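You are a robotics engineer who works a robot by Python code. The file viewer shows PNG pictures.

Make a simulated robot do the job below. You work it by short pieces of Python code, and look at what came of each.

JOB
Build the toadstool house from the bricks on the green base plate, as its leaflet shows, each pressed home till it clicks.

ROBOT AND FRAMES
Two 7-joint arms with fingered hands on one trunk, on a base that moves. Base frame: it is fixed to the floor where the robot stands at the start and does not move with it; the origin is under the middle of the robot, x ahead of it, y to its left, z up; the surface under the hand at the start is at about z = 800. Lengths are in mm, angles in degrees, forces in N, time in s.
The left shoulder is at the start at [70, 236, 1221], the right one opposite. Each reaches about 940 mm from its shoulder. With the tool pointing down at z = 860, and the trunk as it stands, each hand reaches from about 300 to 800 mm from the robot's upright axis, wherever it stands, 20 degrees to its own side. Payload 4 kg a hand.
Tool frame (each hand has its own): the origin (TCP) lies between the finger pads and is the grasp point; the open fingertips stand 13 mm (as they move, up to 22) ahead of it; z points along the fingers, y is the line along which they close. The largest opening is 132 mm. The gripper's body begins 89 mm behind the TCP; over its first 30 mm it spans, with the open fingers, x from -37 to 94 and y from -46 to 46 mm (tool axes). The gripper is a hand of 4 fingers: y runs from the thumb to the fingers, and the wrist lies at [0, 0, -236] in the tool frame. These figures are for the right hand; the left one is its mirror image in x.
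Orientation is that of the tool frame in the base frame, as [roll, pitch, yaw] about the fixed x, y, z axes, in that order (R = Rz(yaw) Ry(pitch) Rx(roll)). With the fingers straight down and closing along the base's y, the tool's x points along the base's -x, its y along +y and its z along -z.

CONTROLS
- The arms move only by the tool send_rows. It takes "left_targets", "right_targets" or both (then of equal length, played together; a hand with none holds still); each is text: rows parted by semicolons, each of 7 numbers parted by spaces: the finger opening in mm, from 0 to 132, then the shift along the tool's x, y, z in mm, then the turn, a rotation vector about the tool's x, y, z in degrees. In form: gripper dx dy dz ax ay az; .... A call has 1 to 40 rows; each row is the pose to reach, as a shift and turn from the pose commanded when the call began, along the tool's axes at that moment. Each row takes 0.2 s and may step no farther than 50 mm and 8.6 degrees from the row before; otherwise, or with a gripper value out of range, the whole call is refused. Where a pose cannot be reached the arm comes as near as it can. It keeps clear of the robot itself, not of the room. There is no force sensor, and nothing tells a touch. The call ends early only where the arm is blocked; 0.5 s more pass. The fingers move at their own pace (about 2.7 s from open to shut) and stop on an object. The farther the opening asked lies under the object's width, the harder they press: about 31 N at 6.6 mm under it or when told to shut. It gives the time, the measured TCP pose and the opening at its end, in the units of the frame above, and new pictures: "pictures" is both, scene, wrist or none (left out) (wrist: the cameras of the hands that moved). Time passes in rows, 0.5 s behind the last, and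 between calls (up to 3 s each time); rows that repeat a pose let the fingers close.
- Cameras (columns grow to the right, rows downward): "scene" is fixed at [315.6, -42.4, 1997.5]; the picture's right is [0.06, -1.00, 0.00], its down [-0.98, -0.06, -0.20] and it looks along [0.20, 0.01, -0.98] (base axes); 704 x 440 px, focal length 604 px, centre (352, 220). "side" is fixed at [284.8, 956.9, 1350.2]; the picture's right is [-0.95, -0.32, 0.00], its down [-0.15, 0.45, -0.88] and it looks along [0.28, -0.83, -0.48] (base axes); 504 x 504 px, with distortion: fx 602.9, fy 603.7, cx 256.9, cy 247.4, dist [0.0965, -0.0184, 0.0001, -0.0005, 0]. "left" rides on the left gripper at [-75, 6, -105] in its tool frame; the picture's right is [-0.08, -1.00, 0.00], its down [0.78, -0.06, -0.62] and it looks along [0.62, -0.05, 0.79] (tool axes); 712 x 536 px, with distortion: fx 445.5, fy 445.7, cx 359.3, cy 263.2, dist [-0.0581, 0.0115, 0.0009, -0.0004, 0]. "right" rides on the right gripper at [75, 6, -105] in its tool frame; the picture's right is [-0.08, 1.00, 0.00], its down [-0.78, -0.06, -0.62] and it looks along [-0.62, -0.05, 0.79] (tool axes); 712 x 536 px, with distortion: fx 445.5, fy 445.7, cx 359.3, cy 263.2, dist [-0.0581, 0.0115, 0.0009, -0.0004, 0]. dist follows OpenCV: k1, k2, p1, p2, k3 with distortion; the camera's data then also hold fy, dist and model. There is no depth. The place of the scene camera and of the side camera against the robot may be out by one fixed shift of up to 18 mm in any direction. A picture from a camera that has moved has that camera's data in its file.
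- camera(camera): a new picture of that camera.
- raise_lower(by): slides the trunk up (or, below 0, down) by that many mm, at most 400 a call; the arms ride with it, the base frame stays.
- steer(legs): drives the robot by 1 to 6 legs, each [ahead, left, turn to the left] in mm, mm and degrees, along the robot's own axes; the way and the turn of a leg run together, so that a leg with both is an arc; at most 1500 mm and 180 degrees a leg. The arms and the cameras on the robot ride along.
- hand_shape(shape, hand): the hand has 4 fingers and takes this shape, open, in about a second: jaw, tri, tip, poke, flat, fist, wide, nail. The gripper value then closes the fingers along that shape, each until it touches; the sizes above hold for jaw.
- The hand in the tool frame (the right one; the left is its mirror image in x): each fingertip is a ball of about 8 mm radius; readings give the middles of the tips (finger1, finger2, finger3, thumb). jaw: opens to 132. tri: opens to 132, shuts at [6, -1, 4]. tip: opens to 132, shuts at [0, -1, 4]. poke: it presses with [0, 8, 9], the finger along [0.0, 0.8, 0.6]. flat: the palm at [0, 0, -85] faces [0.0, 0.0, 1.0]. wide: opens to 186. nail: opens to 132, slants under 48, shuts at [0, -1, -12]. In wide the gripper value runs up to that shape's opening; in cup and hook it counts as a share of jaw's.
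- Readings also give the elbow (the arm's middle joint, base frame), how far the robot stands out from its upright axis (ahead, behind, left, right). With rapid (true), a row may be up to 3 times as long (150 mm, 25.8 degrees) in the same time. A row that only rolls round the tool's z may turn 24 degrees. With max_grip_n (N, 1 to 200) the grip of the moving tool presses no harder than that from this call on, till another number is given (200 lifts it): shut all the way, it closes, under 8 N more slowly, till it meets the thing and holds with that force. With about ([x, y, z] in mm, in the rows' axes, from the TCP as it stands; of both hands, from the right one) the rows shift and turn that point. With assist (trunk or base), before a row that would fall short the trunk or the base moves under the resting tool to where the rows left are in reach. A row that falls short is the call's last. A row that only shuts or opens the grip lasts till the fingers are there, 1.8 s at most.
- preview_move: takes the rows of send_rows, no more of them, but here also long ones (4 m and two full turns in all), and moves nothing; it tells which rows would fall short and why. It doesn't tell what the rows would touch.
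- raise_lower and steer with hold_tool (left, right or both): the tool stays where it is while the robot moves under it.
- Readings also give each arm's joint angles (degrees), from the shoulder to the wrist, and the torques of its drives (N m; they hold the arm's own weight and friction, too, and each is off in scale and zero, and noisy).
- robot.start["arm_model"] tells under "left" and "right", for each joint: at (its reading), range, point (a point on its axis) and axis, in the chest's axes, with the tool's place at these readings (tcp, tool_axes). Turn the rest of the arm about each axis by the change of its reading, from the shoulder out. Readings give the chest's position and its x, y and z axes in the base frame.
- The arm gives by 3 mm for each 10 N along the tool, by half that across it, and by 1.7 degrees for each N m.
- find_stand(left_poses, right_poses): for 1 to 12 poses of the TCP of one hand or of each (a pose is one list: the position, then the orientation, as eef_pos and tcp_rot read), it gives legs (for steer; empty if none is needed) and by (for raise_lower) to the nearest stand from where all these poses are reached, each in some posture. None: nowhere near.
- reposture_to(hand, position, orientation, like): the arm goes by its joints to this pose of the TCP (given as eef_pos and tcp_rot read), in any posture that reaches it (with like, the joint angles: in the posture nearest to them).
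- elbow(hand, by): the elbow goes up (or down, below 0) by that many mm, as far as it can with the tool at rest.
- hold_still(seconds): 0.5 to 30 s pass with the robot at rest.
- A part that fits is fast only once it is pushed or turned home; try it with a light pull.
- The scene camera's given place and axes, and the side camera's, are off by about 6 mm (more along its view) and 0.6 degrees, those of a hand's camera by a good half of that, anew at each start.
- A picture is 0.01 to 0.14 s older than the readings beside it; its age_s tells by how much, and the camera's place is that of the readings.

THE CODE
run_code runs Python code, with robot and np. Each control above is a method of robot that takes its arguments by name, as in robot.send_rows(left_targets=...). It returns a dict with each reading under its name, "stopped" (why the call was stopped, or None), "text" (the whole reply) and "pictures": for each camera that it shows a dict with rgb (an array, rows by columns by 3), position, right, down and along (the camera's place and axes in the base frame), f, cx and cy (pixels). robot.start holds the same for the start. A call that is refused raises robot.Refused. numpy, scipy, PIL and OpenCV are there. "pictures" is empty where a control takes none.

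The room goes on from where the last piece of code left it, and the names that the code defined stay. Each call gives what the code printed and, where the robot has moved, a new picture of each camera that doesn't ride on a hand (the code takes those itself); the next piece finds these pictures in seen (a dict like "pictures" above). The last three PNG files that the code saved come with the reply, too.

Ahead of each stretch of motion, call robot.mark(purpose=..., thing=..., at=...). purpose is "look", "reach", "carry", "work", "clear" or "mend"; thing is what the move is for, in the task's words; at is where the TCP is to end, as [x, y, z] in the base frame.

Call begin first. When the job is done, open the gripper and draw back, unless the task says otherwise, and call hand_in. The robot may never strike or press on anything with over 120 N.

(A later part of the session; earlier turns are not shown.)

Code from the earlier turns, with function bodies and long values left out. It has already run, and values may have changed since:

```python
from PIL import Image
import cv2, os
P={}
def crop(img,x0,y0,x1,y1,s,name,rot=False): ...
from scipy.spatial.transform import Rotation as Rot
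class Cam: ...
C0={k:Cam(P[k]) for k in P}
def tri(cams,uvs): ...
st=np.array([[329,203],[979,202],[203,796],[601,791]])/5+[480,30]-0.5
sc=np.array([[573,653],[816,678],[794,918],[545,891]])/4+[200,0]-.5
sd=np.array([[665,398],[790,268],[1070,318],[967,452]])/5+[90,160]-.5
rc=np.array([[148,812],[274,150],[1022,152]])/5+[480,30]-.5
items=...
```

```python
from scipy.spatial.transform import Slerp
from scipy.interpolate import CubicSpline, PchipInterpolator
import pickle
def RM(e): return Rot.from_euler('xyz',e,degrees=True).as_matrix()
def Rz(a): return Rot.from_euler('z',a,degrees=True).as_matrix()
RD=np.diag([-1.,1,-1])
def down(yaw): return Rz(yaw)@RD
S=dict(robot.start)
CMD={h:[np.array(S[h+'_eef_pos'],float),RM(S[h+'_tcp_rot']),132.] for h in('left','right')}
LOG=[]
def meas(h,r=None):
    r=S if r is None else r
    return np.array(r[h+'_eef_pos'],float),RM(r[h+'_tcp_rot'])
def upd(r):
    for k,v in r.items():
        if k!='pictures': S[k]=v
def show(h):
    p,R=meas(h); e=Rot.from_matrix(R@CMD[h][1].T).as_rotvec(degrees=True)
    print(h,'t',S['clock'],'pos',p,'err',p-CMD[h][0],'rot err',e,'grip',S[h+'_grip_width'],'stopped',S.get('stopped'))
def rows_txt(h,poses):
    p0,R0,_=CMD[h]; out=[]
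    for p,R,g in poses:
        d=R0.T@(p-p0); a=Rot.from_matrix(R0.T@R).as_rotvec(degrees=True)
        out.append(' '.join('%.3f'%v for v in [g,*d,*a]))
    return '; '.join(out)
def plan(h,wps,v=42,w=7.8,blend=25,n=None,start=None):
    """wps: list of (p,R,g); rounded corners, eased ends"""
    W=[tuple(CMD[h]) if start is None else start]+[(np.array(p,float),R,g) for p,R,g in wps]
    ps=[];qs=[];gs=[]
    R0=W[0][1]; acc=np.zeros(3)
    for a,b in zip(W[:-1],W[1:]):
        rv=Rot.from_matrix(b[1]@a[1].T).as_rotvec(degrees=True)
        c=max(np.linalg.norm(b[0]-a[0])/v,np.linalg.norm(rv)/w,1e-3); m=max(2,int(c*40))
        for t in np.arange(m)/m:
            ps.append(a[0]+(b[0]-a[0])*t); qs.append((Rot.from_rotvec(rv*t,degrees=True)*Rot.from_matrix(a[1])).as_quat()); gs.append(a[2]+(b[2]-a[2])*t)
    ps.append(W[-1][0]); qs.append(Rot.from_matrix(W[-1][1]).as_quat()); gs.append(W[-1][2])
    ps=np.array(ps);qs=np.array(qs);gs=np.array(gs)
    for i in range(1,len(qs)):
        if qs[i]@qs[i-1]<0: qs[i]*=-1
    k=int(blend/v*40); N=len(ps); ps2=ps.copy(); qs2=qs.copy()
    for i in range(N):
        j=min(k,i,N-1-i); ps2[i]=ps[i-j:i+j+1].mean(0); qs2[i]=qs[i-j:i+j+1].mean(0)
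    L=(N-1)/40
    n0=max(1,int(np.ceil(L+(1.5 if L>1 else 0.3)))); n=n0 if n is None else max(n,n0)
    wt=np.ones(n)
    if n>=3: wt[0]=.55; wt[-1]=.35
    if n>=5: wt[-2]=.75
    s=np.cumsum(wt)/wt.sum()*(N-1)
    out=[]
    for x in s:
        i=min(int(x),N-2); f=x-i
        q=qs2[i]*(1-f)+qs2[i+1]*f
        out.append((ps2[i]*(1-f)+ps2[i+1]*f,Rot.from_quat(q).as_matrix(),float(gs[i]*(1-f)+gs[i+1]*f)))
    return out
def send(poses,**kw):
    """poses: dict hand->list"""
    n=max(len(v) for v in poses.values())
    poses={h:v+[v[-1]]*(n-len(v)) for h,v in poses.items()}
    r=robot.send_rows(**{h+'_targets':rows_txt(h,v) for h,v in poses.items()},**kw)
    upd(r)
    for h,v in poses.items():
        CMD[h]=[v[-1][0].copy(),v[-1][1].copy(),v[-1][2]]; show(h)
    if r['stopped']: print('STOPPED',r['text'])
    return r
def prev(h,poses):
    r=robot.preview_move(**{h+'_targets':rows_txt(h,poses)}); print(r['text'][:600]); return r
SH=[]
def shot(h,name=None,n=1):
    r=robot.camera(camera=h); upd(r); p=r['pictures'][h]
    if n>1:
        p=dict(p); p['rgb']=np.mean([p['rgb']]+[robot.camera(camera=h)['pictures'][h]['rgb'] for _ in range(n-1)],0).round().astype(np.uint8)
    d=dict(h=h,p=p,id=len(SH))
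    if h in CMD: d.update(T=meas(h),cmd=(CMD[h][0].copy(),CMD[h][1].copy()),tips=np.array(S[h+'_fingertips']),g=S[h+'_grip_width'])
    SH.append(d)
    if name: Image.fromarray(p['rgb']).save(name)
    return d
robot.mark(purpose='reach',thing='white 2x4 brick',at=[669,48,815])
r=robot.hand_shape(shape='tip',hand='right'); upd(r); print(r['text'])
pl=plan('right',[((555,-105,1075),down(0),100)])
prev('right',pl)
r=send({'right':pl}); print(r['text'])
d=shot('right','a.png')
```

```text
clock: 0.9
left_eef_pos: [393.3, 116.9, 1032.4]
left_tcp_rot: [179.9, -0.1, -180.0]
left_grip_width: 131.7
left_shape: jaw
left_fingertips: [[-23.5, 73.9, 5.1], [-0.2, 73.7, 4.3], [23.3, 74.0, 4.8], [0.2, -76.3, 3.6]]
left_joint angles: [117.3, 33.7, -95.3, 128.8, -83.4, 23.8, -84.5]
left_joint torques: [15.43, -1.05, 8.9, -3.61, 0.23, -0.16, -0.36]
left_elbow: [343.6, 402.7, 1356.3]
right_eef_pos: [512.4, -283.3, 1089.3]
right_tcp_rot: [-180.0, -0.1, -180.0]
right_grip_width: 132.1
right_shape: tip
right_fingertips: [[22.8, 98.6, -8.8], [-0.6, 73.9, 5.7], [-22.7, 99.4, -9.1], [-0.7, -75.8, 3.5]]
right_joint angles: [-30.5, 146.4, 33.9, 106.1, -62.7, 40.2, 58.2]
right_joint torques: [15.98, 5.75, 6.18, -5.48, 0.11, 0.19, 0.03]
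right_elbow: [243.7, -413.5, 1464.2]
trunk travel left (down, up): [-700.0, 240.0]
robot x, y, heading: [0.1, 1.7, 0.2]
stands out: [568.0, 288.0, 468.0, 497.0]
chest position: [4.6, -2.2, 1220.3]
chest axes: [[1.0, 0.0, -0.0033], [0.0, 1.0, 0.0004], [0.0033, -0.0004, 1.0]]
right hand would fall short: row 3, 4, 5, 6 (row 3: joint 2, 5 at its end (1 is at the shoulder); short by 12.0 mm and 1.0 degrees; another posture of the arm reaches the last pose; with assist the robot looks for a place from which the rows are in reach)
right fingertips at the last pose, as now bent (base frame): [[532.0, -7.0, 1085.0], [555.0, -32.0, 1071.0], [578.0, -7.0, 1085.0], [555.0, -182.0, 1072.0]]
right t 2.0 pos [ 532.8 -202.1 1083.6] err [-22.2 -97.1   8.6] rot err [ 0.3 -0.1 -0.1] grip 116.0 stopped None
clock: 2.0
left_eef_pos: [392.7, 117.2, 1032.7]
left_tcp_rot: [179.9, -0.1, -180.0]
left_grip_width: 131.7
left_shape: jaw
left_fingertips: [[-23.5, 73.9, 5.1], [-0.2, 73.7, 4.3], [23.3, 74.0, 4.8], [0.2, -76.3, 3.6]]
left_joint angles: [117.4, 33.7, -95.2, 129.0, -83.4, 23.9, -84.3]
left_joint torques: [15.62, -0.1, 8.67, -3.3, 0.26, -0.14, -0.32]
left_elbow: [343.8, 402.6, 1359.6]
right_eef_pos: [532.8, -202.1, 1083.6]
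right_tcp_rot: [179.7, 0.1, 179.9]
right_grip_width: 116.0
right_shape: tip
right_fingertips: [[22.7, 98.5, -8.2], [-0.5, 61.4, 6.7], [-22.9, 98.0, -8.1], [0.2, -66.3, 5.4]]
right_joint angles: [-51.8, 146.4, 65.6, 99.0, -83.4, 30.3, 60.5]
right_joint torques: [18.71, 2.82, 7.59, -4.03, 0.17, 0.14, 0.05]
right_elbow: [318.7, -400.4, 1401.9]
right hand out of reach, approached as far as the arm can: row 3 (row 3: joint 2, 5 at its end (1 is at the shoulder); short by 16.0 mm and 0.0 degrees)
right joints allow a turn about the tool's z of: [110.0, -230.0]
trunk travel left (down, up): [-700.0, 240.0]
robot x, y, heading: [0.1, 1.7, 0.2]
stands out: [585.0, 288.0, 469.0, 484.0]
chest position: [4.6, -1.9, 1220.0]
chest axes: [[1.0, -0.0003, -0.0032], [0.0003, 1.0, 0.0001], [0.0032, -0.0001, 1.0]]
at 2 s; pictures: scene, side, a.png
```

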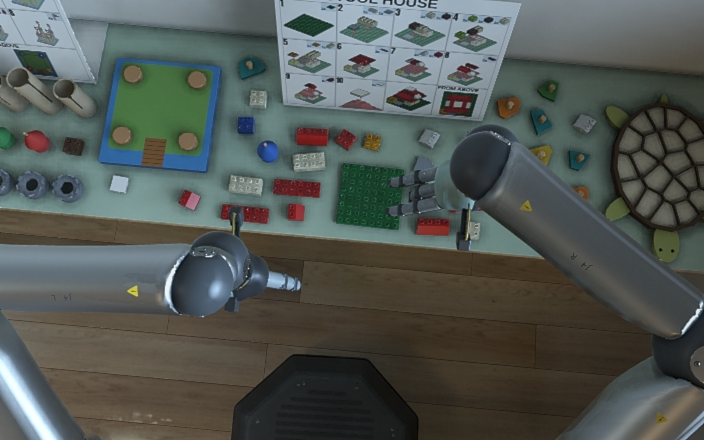

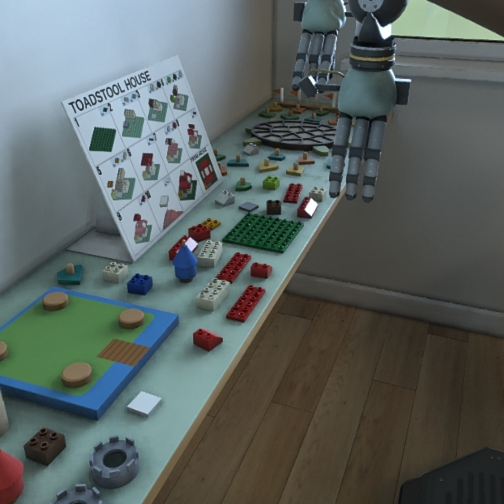

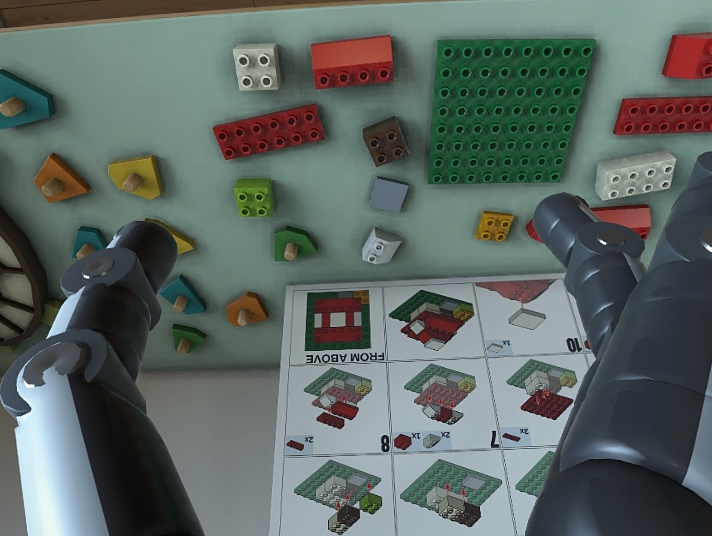

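```python
CMD['right']=[*meas('right'),116.]
AM=robot.start['arm_model']
def fk(h,q,chest=None,full=False):
    m=AM[h]; R=np.eye(3); t=np.zeros(3); pts=[];axs=[]
    for i in range(7):
        a=np.array(m['axis'][i]); a=a/np.linalg.norm(a); p=np.array(m['point'][i])
        pts.append(R@p+t); axs.append(R@a)
        th=np.radians(q[i]-m['at'][i]); K=np.array([[0,-a[2],a[1]],[a[2],0,-a[0]],[-a[1],a[0],0]])
        Ri=np.eye(3)+np.sin(th)*K+(1-np.cos(th))*K@K
        t=t+R@(p-Ri@p); R=R@Ri
    c=np.array(S['chest position']) if chest is None else np.array(chest)
    Rc=np.array(S['chest axes']).T
    p=Rc@(R@np.array(m['tcp'])+t)+c; Rt=Rc@R@np.array(m['tool_axes']).T
    if full: return p,Rt,np.array(pts)@Rc.T+c,np.array(axs)@Rc.T
    return p,Rt
print(fk('right',S['right_joint angles']),meas('right'))
def ik(h,p,R,q0,chest=None,it=60,cen=0.3):
    rg=np.array(AM[h]['range']); q=np.array(q0,float); mid=rg.mean(1); hw=(rg[:,1]-rg[:,0])/2
    for k in range(it):
        pp,RR,pts,ax=fk(h,q,chest,True)
        e=np.r_[(p-pp)/300,cv2.Rodrigues(R@RR.T)[0].ravel()]
        J=np.r_[np.cross(ax,pp-pts).T/300,ax.T]
        Ji=J.T@np.linalg.inv(J@J.T+1e-4*np.eye(6)); dq=Ji@e
        u=(q-mid)/hw; g=-u**7*cen*(k<it-8)
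        dq+=(np.eye(7)-Ji@J)@g
        m=np.abs(dq).max()
        if m>0.3: dq*=0.3/m
        q=np.clip(q+np.degrees(dq),rg[:,0],rg[:,1])
    pp,RR,pts,ax=fk(h,q,chest,True)
    err=np.linalg.norm(p-pp)+np.degrees(np.linalg.norm(cv2.Rodrigues(R@RR.T)[0]))
    return q,err,np.minimum(q-rg[:,0],rg[:,1]-q).min(),pts[3]
rng=np.random.default_rng(0)
def sols(h,p,R,chest=None,N=25):
    rg=np.array(AM[h]['range']); out=[]
    for _ in range(N):
        q,e,m,el=ik(h,np.array(p,float),R,rng.uniform(rg[:,0],rg[:,1]),chest,it=90)
        if e<1 and all(np.abs(q-o[0]).max()>15 for o in out): out.append((q,m,el))
    return sorted(out,key=lambda o:-o[1])
for h in('right','left'):
  for dz in (0,120,230):
    for yaw in (0,):
        print(h,'dz',dz,'yaw',yaw)
        for q,m,el in sols(h,(605,-80,850),down(yaw),chest=[4.6,-2,1220+dz]): print('   ',q.round(),round(m),el.round())
crop(d['p']['rgb'],270,270,600,536,4.5,'a.png',True)
```

```text
(array([ 529.46, -203.23, 1084.65]), array([[-1.  ,  0.  ,  0.01],
       [ 0.  ,  1.  ,  0.  ],
       [-0.01,  0.  , -1.  ]])) (array([ 532.8, -202.1, 1083.6]), array([[-1.  ,  0.  ,  0.  ],
       [ 0.  ,  1.  ,  0.01],
       [-0.  ,  0.01, -1.  ]]))
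right dz 0 yaw 0
    [  98.   11. -116.   72.  -69.   15.   62.] 15 [ 416. -275. 1253.]
right dz 120 yaw 0
    [  80.    8. -109.   57.  -68.    2.   51.] 16 [ 411. -257. 1270.]
    [  29.   -9.   -8.   69.  -23. -100.  -56.] 14 [ 265. -178. 1057.]
right dz 230 yaw 0
    [ 49.  -0. -41.  29. -59. -55.  -6.] 23 [ 348. -216. 1240.]
    [ 39.  -2. -23.  40. -46. -72. -27.] 21 [ 313. -214. 1200.]
    [ 64.  -4. -98.  24. -63.  -5.  28.] 19 [ 377. -185. 1293.]
    [ 33.  -5. -16.  47. -27. -79. -47.] 18 [ 286. -200. 1179.]
    [ 30.  -9. -14.  50.   2. -82. -75.] 14 [ 269. -177. 1170.]
left dz 0 yaw 0
    [  95.  -16. -121.   45.  -69.   26. -115.] 7 [ 397.  111. 1232.]
    [  43.  -20.  -29.   62.   19. -109.  106.] 3 [ 309.  101. 1003.]
left dz 120 yaw 0
    [ 39. -20. -23.  48.   2. -92. 119.] 3 [ 295.  101. 1108.]
left dz 230 yaw 0
at 2 s; pictures: a.png
```

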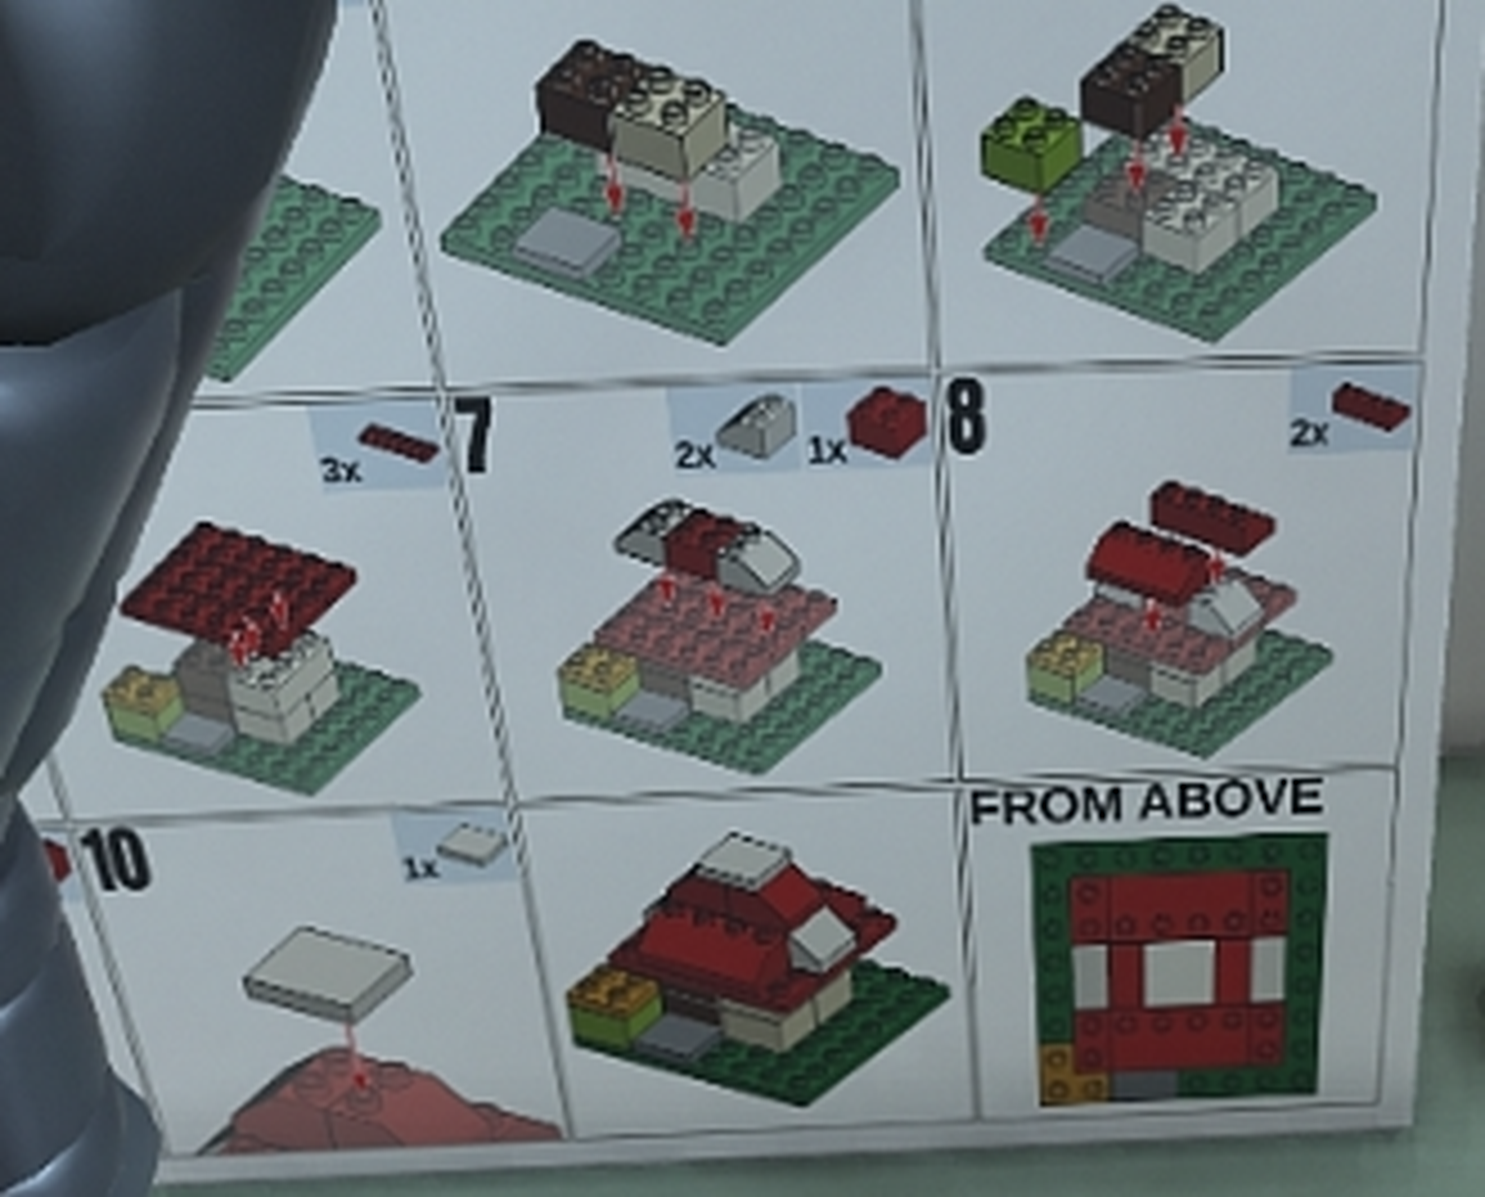

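```python
import time
QN={'right':np.array([98,11,-116,72,-69,15,62.]),'left':np.array([100,5,-115,75,-69,20,-100.])}
def marg(h,p,bx,by,dz):
    # best margin ignoring joint 7
    rg=np.array(AM[h]['range'])
    best=-99
    for yaw in (0 if h=='right' else 90,):
        q0=QN[h].copy(); q0[6]=62 if h=='right' else 0
        q,e,m,el=ik(h,np.array(p,float),down(yaw if h=='right' else yw),q0,chest=[4.6+bx,-2+by,1220+dz],it=35)
        m=np.minimum(q-rg[:,0],rg[:,1]-q)[:6].min()
        best=m if e<1 else -e
    return best
for yw in (90,-90):
    print(yw,ik('left',np.array([605,0,850.]),down(yw),QN['left'],it=80))
yw=90
T={'right':{'plA':(560,-30,815),'plB':(640,-110,900),'plC':(560,-30,930),'w24a':(669,48,815),'ws1':(735,-194,815),'ws2':(786,-514,815),'w22a':(544,-283,815),'yel':(720,-77,810),'r22':(723,-21,815),'rs4b':(550,-209,815)},
'left':{'plA':(570,-100,815),'plB':(640,-100,900),'plC':(570,-100,930),'w22b':(798,165,815),'brb':(673,534,815),'wtile':(599,429,810),'rs2a':(563,66,815),'rs4a':(725,46,815),'p2':(555,168,810)}}
t0=time.time()
print(list(T['right']),list(T['left']))
for bx in (100,160,200):
  for by in (-80,-40,0):
    for dz in (-60,20,100):
        print(bx,by,dz,[int(marg('right',p,bx,by,dz)) for p in T['right'].values()],[int(marg('left',p,bx,by,dz)) for p in T['left'].values()])
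print(time.time()-t0)
```

```text
90 (array([  96.58,   -0.8 , -116.38,   62.24,  -69.17,   17.92,  -25.18]), np.float64(2.311739215919422e-13), np.float64(14.829359289641005), array([ 416.93,  201.02, 1246.22]))
-90 (array([ 112.9 ,  -11.68, -147.  ,   73.13,  -28.37,   37.71, -172.  ]), np.float64(45.38243227083405), np.float64(0.0), array([ 391.06,  146.93, 1327.12]))
['plA', 'plB', 'plC', 'w24a', 'ws1', 'ws2', 'w22a', 'yel', 'r22', 'rs4b'] ['plA', 'plB', 'plC', 'w22b', 'brb', 'wtile', 'rs2a', 'rs4a', 'p2']
100 -80 -60 [18, 16, 19, 2, 14, 10, 13, 14, 7, 16] [18, 17, 19, 10, 7, 7, 15, 14, 12]
100 -80 20 [17, 16, 18, -11, 15, 4, 15, 13, 3, 16] [17, 17, 19, 14, 15, 14, 16, 15, 15]
100 -80 100 [16, 16, 17, -83, 16, -81, 18, 9, -7, 17] [17, 16, 18, 1, 8, 22, 18, 17, 19]
100 -40 -60 [18, 16, 19, 10, 13, -24, 12, 14, 13, 15] [18, 17, 19, 10, 8, 7, 16, 14, 13]
100 -40 20 [17, 16, 18, 9, 15, -53, 14, 14, 13, 16] [17, 16, 18, 14, 13, 14, 17, 15, 15]
100 -40 100 [17, 16, 18, 3, 17, -144, 18, 16, 5, 18] [16, 15, 17, -1, 21, 22, 18, 17, 18]
100 0 -60 [18, 15, 18, 15, 13, -109, 10, 14, 14, 13] [15, 12, 16, 11, 8, 8, 17, 14, 15]
100 0 20 [17, 16, 18, 14, 15, -119, 14, 15, 14, 15] [15, 12, 15, 16, 14, 14, 17, 14, 16]
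100 0 100 [17, 16, 17, 13, 17, -156, 18, 16, 15, 18] [14, 11, 15, -28, 20, 21, 18, 16, 18]
160 -80 -60 [19, 18, 21, 8, 15, 10, 11, 16, 15, 16] [19, 19, 21, 12, 6, 3, 15, 15, 11]
160 -80 20 [17, 18, 20, 7, 16, 14, 14, 16, 14, 16] [18, 18, 20, 15, 14, 14, 16, 16, 14]
160 -80 100 [16, 17, 18, 5, 17, 18, 17, 16, 12, 17] [17, 17, 18, 18, 21, 24, 17, 18, 18]
160 -40 -60 [19, 17, 20, 15, 15, 9, 11, 16, 16, 14] [19, 19, 21, 13, 6, 4, 17, 16, 13]
160 -40 20 [18, 17, 20, 14, 16, 13, 13, 16, 15, 15] [17, 18, 20, 15, 14, 13, 16, 16, 14]
160 -40 100 [17, 17, 18, 13, 18, 19, 17, 17, 16, 17] [16, 17, 18, 18, 21, 23, 17, 18, 18]
160 0 -60 [18, 16, 19, 17, 14, 8, 9, 16, 16, 13] [16, 15, 18, 13, 6, 5, 18, 16, 14]
160 0 20 [17, 16, 19, 16, 16, 13, 13, 16, 16, 14] [15, 15, 16, 15, 14, 13, 17, 16, 15]
160 0 100 [17, 16, 18, 16, 18, 15, 18, 17, 16, 17] [15, 14, 15, 17, 21, 22, 17, 17, 17]
200 -80 -60 [19, 19, 21, 10, 16, 10, 4, 17, 16, 8] [20, 20, 21, 13, 4, 1, 9, 15, 6]
200 -80 20 [17, 18, 20, 9, 16, 14, 12, 16, 15, 15] [18, 19, 21, 15, 13, 14, 15, 16, 13]
200 -80 100 [16, 17, 18, 8, 18, 19, 16, 17, 15, 16] [17, 18, 19, 18, 23, 25, 16, 18, 18]
200 -40 -60 [19, 18, 21, 17, 15, 9, 4, 17, 17, 6] [20, 20, 22, 13, 4, 1, 12, 16, 6]
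200 -40 20 [18, 17, 20, 16, 16, 14, 11, 17, 16, 14] [18, 19, 21, 15, 13, 13, 16, 17, 14]
200 -40 100 [16, 17, 18, 15, 18, 19, 17, 17, 16, 16] [16, 17, 19, 18, 23, 24, 17, 18, 17]
200 0 -60 [19, 16, 16, 18, 14, 8, 4, 16, 17, 5] [15, 17, 18, 14, 5, 3, 15, 17, 7]
200 0 20 [17, 16, 17, 17, 16, 14, 12, 17, 17, 12] [14, 16, 16, 16, 13, 13, 17, 17, 14]
200 0 100 [17, 16, 18, 16, 18, 19, 18, 18, 17, 16] [15, 15, 14, 18, 22, 23, 17, 18, 16]
14.615772485733032
at 2 s; pictures: none, as the robot has not moved
```

```python
d1=shot('right',n=6)
im=d1['p']['rgb']
crop(im,390,452,510,532,12,'a.png',True)
crop(im,285,455,390,536,13,'b.png',True)
crop(im,495,335,590,425,14,'c.png',True)
```

```text
at 2 s; pictures: a.png, b.png, c.png
```

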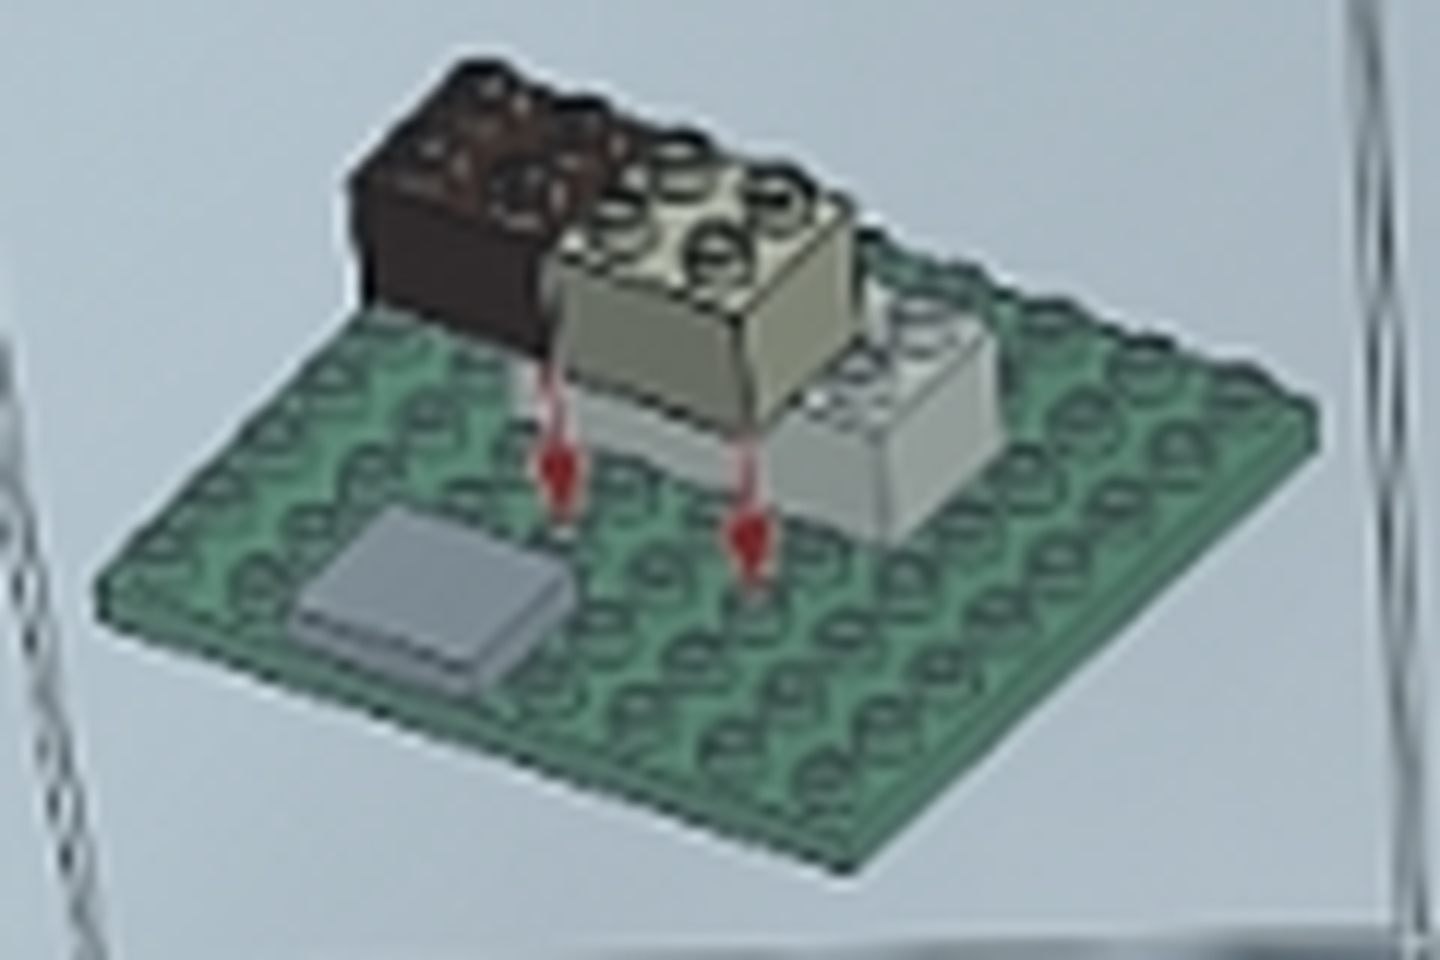

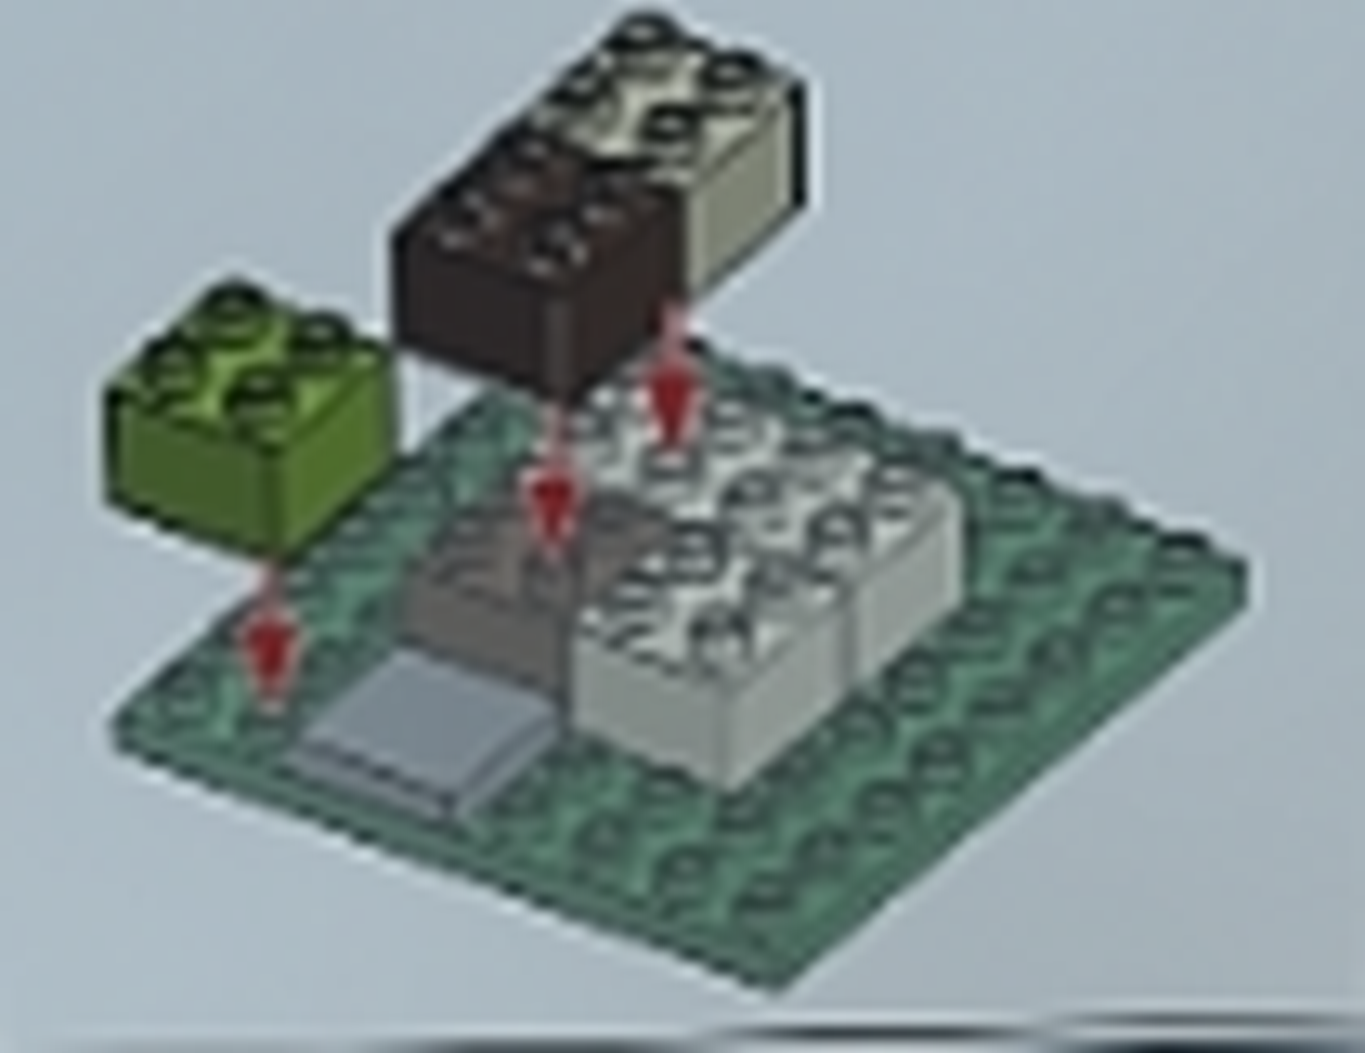

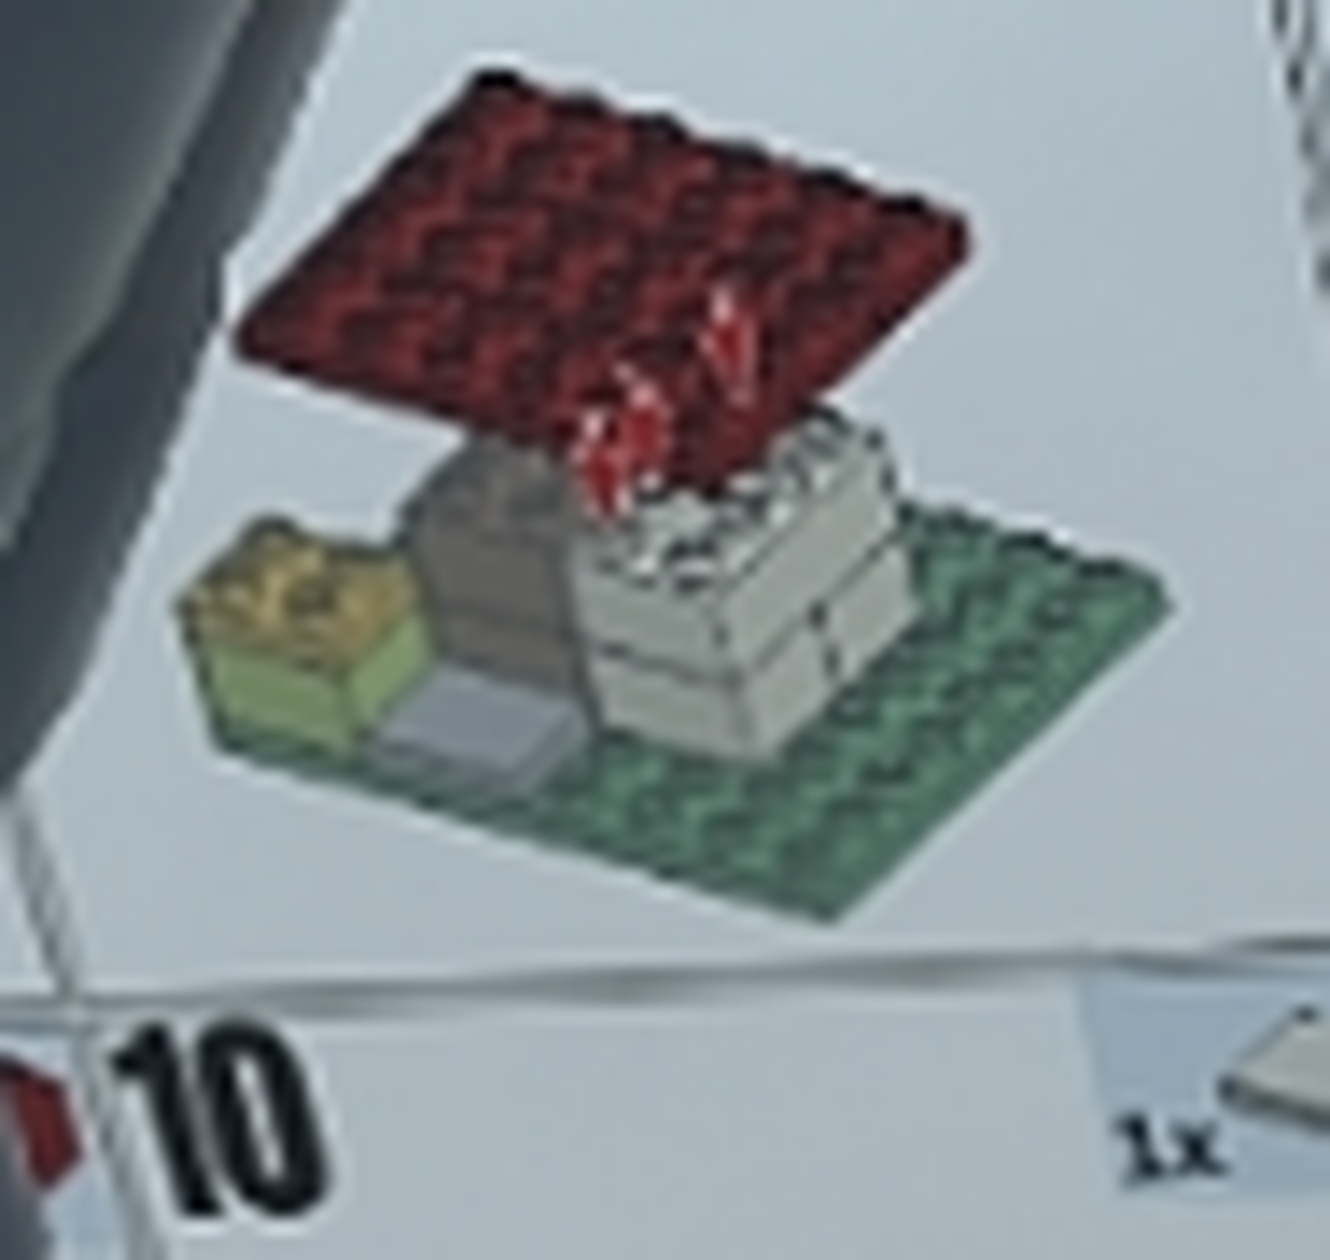

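```python
robot.mark(purpose='reach',thing='grey 2x2 tile and white 2x4 brick (take the working stand)',at=[640,-200,990])
r=robot.raise_lower(by=50); upd(r); print(r['stopped'],S['chest position'],S['right_eef_pos'],S['left_eef_pos'])
tp=np.array([480,-175,1000.])
q,e,m,el=ik('right',tp,down(0),QN['right'],it=100); print(q,e,m,el)
r=robot.reposture_to(hand='right',position=[float(v) for v in tp],orientation=[180,0,180],like=[float(v) for v in q]); upd(r); print(r['text'])
```

```text
None [5.0, -0.3, 1270.8] [534.2, -202.4, 1131.4] [393.6, 117.3, 1082.4]
[ 117.55   35.16 -118.65  114.5   -69.92   15.33   76.41] 2.6203521364587025e-13 14.079704429299738 [ 343.78 -412.85 1396.53]
clock: 10.9
left_eef_pos: [394.8, 118.3, 1082.5]
left_tcp_rot: [179.9, -0.1, -179.9]
left_grip_width: 131.7
left_shape: jaw
left_fingertips: [[-23.5, 73.9, 5.1], [-0.2, 73.7, 4.3], [23.3, 74.0, 4.8], [0.2, -76.3, 3.6]]
left_joint angles: [117.4, 33.7, -95.2, 128.9, -83.4, 23.9, -84.3]
left_joint torques: [15.85, 0.02, 8.71, -4.01, 0.16, -0.17, -0.37]
left_elbow: [342.9, 400.2, 1406.0]
right_eef_pos: [480.4, -175.3, 999.8]
right_tcp_rot: [179.7, 0.0, -180.0]
right_grip_width: 114.6
right_shape: tip
right_fingertips: [[22.5, 101.9, -12.1], [0.0, 65.7, 4.7], [-22.6, 102.1, -12.2], [0.9, -66.8, 3.7]]
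right_joint angles: [119.4, 35.0, -120.5, 115.6, -68.1, 15.8, 77.4]
right_joint torques: [19.22, -2.18, 7.22, -2.01, 0.04, 0.16, 0.08]
right_elbow: [340.1, -410.4, 1403.4]
trunk travel left (down, up): [-750.0, 190.0]
robot x, y, heading: [0.1, 1.7, 0.2]
stands out: [526.0, 288.0, 468.0, 491.0]
chest position: [4.5, -0.2, 1270.8]
chest axes: [[1.0, 0.0, -0.0034], [0.0, 1.0, 0.0002], [0.0034, -0.0002, 1.0]]
at 11 s; pictures: scene, side
```

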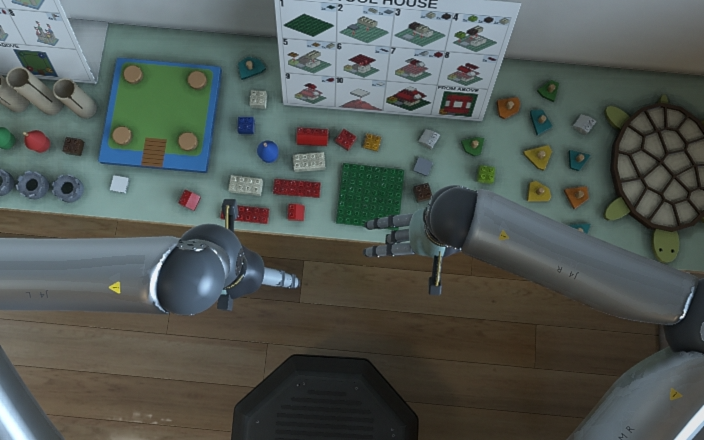

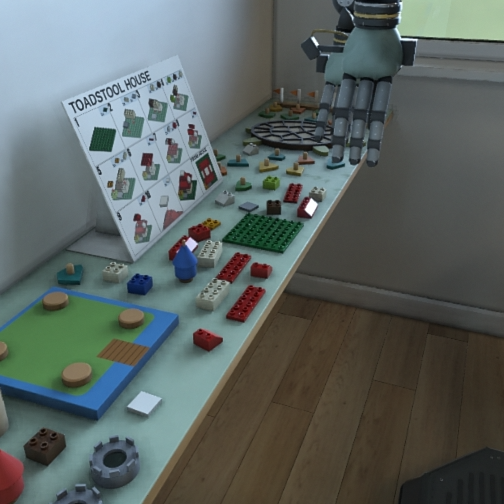

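```python
CMD['right']=[tp.copy(),down(0),116.]
d2=shot('right','a.png',n=3)
r=robot.steer(legs=[[160,-30,0]]); upd(r); print(r['text'])
for h in CMD: CMD[h]=[*meas(h),CMD[h][2]]
d3=shot('right','b.png',n=3)
dl=shot('left','c.png',n=3)
```

```text
clock: 13.1
left_eef_pos: [556.7, 87.3, 1082.5]
left_tcp_rot: [179.8, -0.1, -180.0]
left_grip_width: 131.7
left_shape: jaw
left_fingertips: [[-23.5, 73.9, 5.1], [-0.2, 73.7, 4.3], [23.3, 74.0, 4.8], [0.2, -76.3, 3.6]]
left_joint angles: [117.4, 33.7, -95.2, 129.0, -83.4, 23.9, -84.3]
left_joint torques: [15.66, -0.28, 9.3, -3.16, 0.17, -0.13, -0.34]
left_elbow: [506.3, 373.9, 1408.8]
right_eef_pos: [642.0, -205.8, 999.3]
right_tcp_rot: [179.7, -0.2, -179.9]
right_grip_width: 114.6
right_shape: tip
right_fingertips: [[22.5, 101.9, -12.1], [0.0, 65.7, 4.7], [-22.6, 102.1, -12.2], [0.9, -66.8, 3.7]]
right_joint angles: [119.4, 34.8, -120.5, 115.4, -68.2, 16.1, 77.3]
right_joint torques: [19.32, -1.27, 7.94, -2.27, 0.02, 0.11, 0.16]
right_elbow: [499.9, -441.6, 1405.2]
trunk travel left (down, up): [-750.0, 190.0]
robot x, y, heading: [157.7, -27.8, -0.2]
stands out: [527.0, 288.0, 468.0, 490.0]
chest position: [167.3, -30.9, 1270.3]
chest axes: [[1.0, -0.0001, -0.0039], [0.0001, 1.0, 0.0002], [0.0039, -0.0002, 1.0]]
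at 13 s; pictures: scene, side, a.png, b.png, c.png
```

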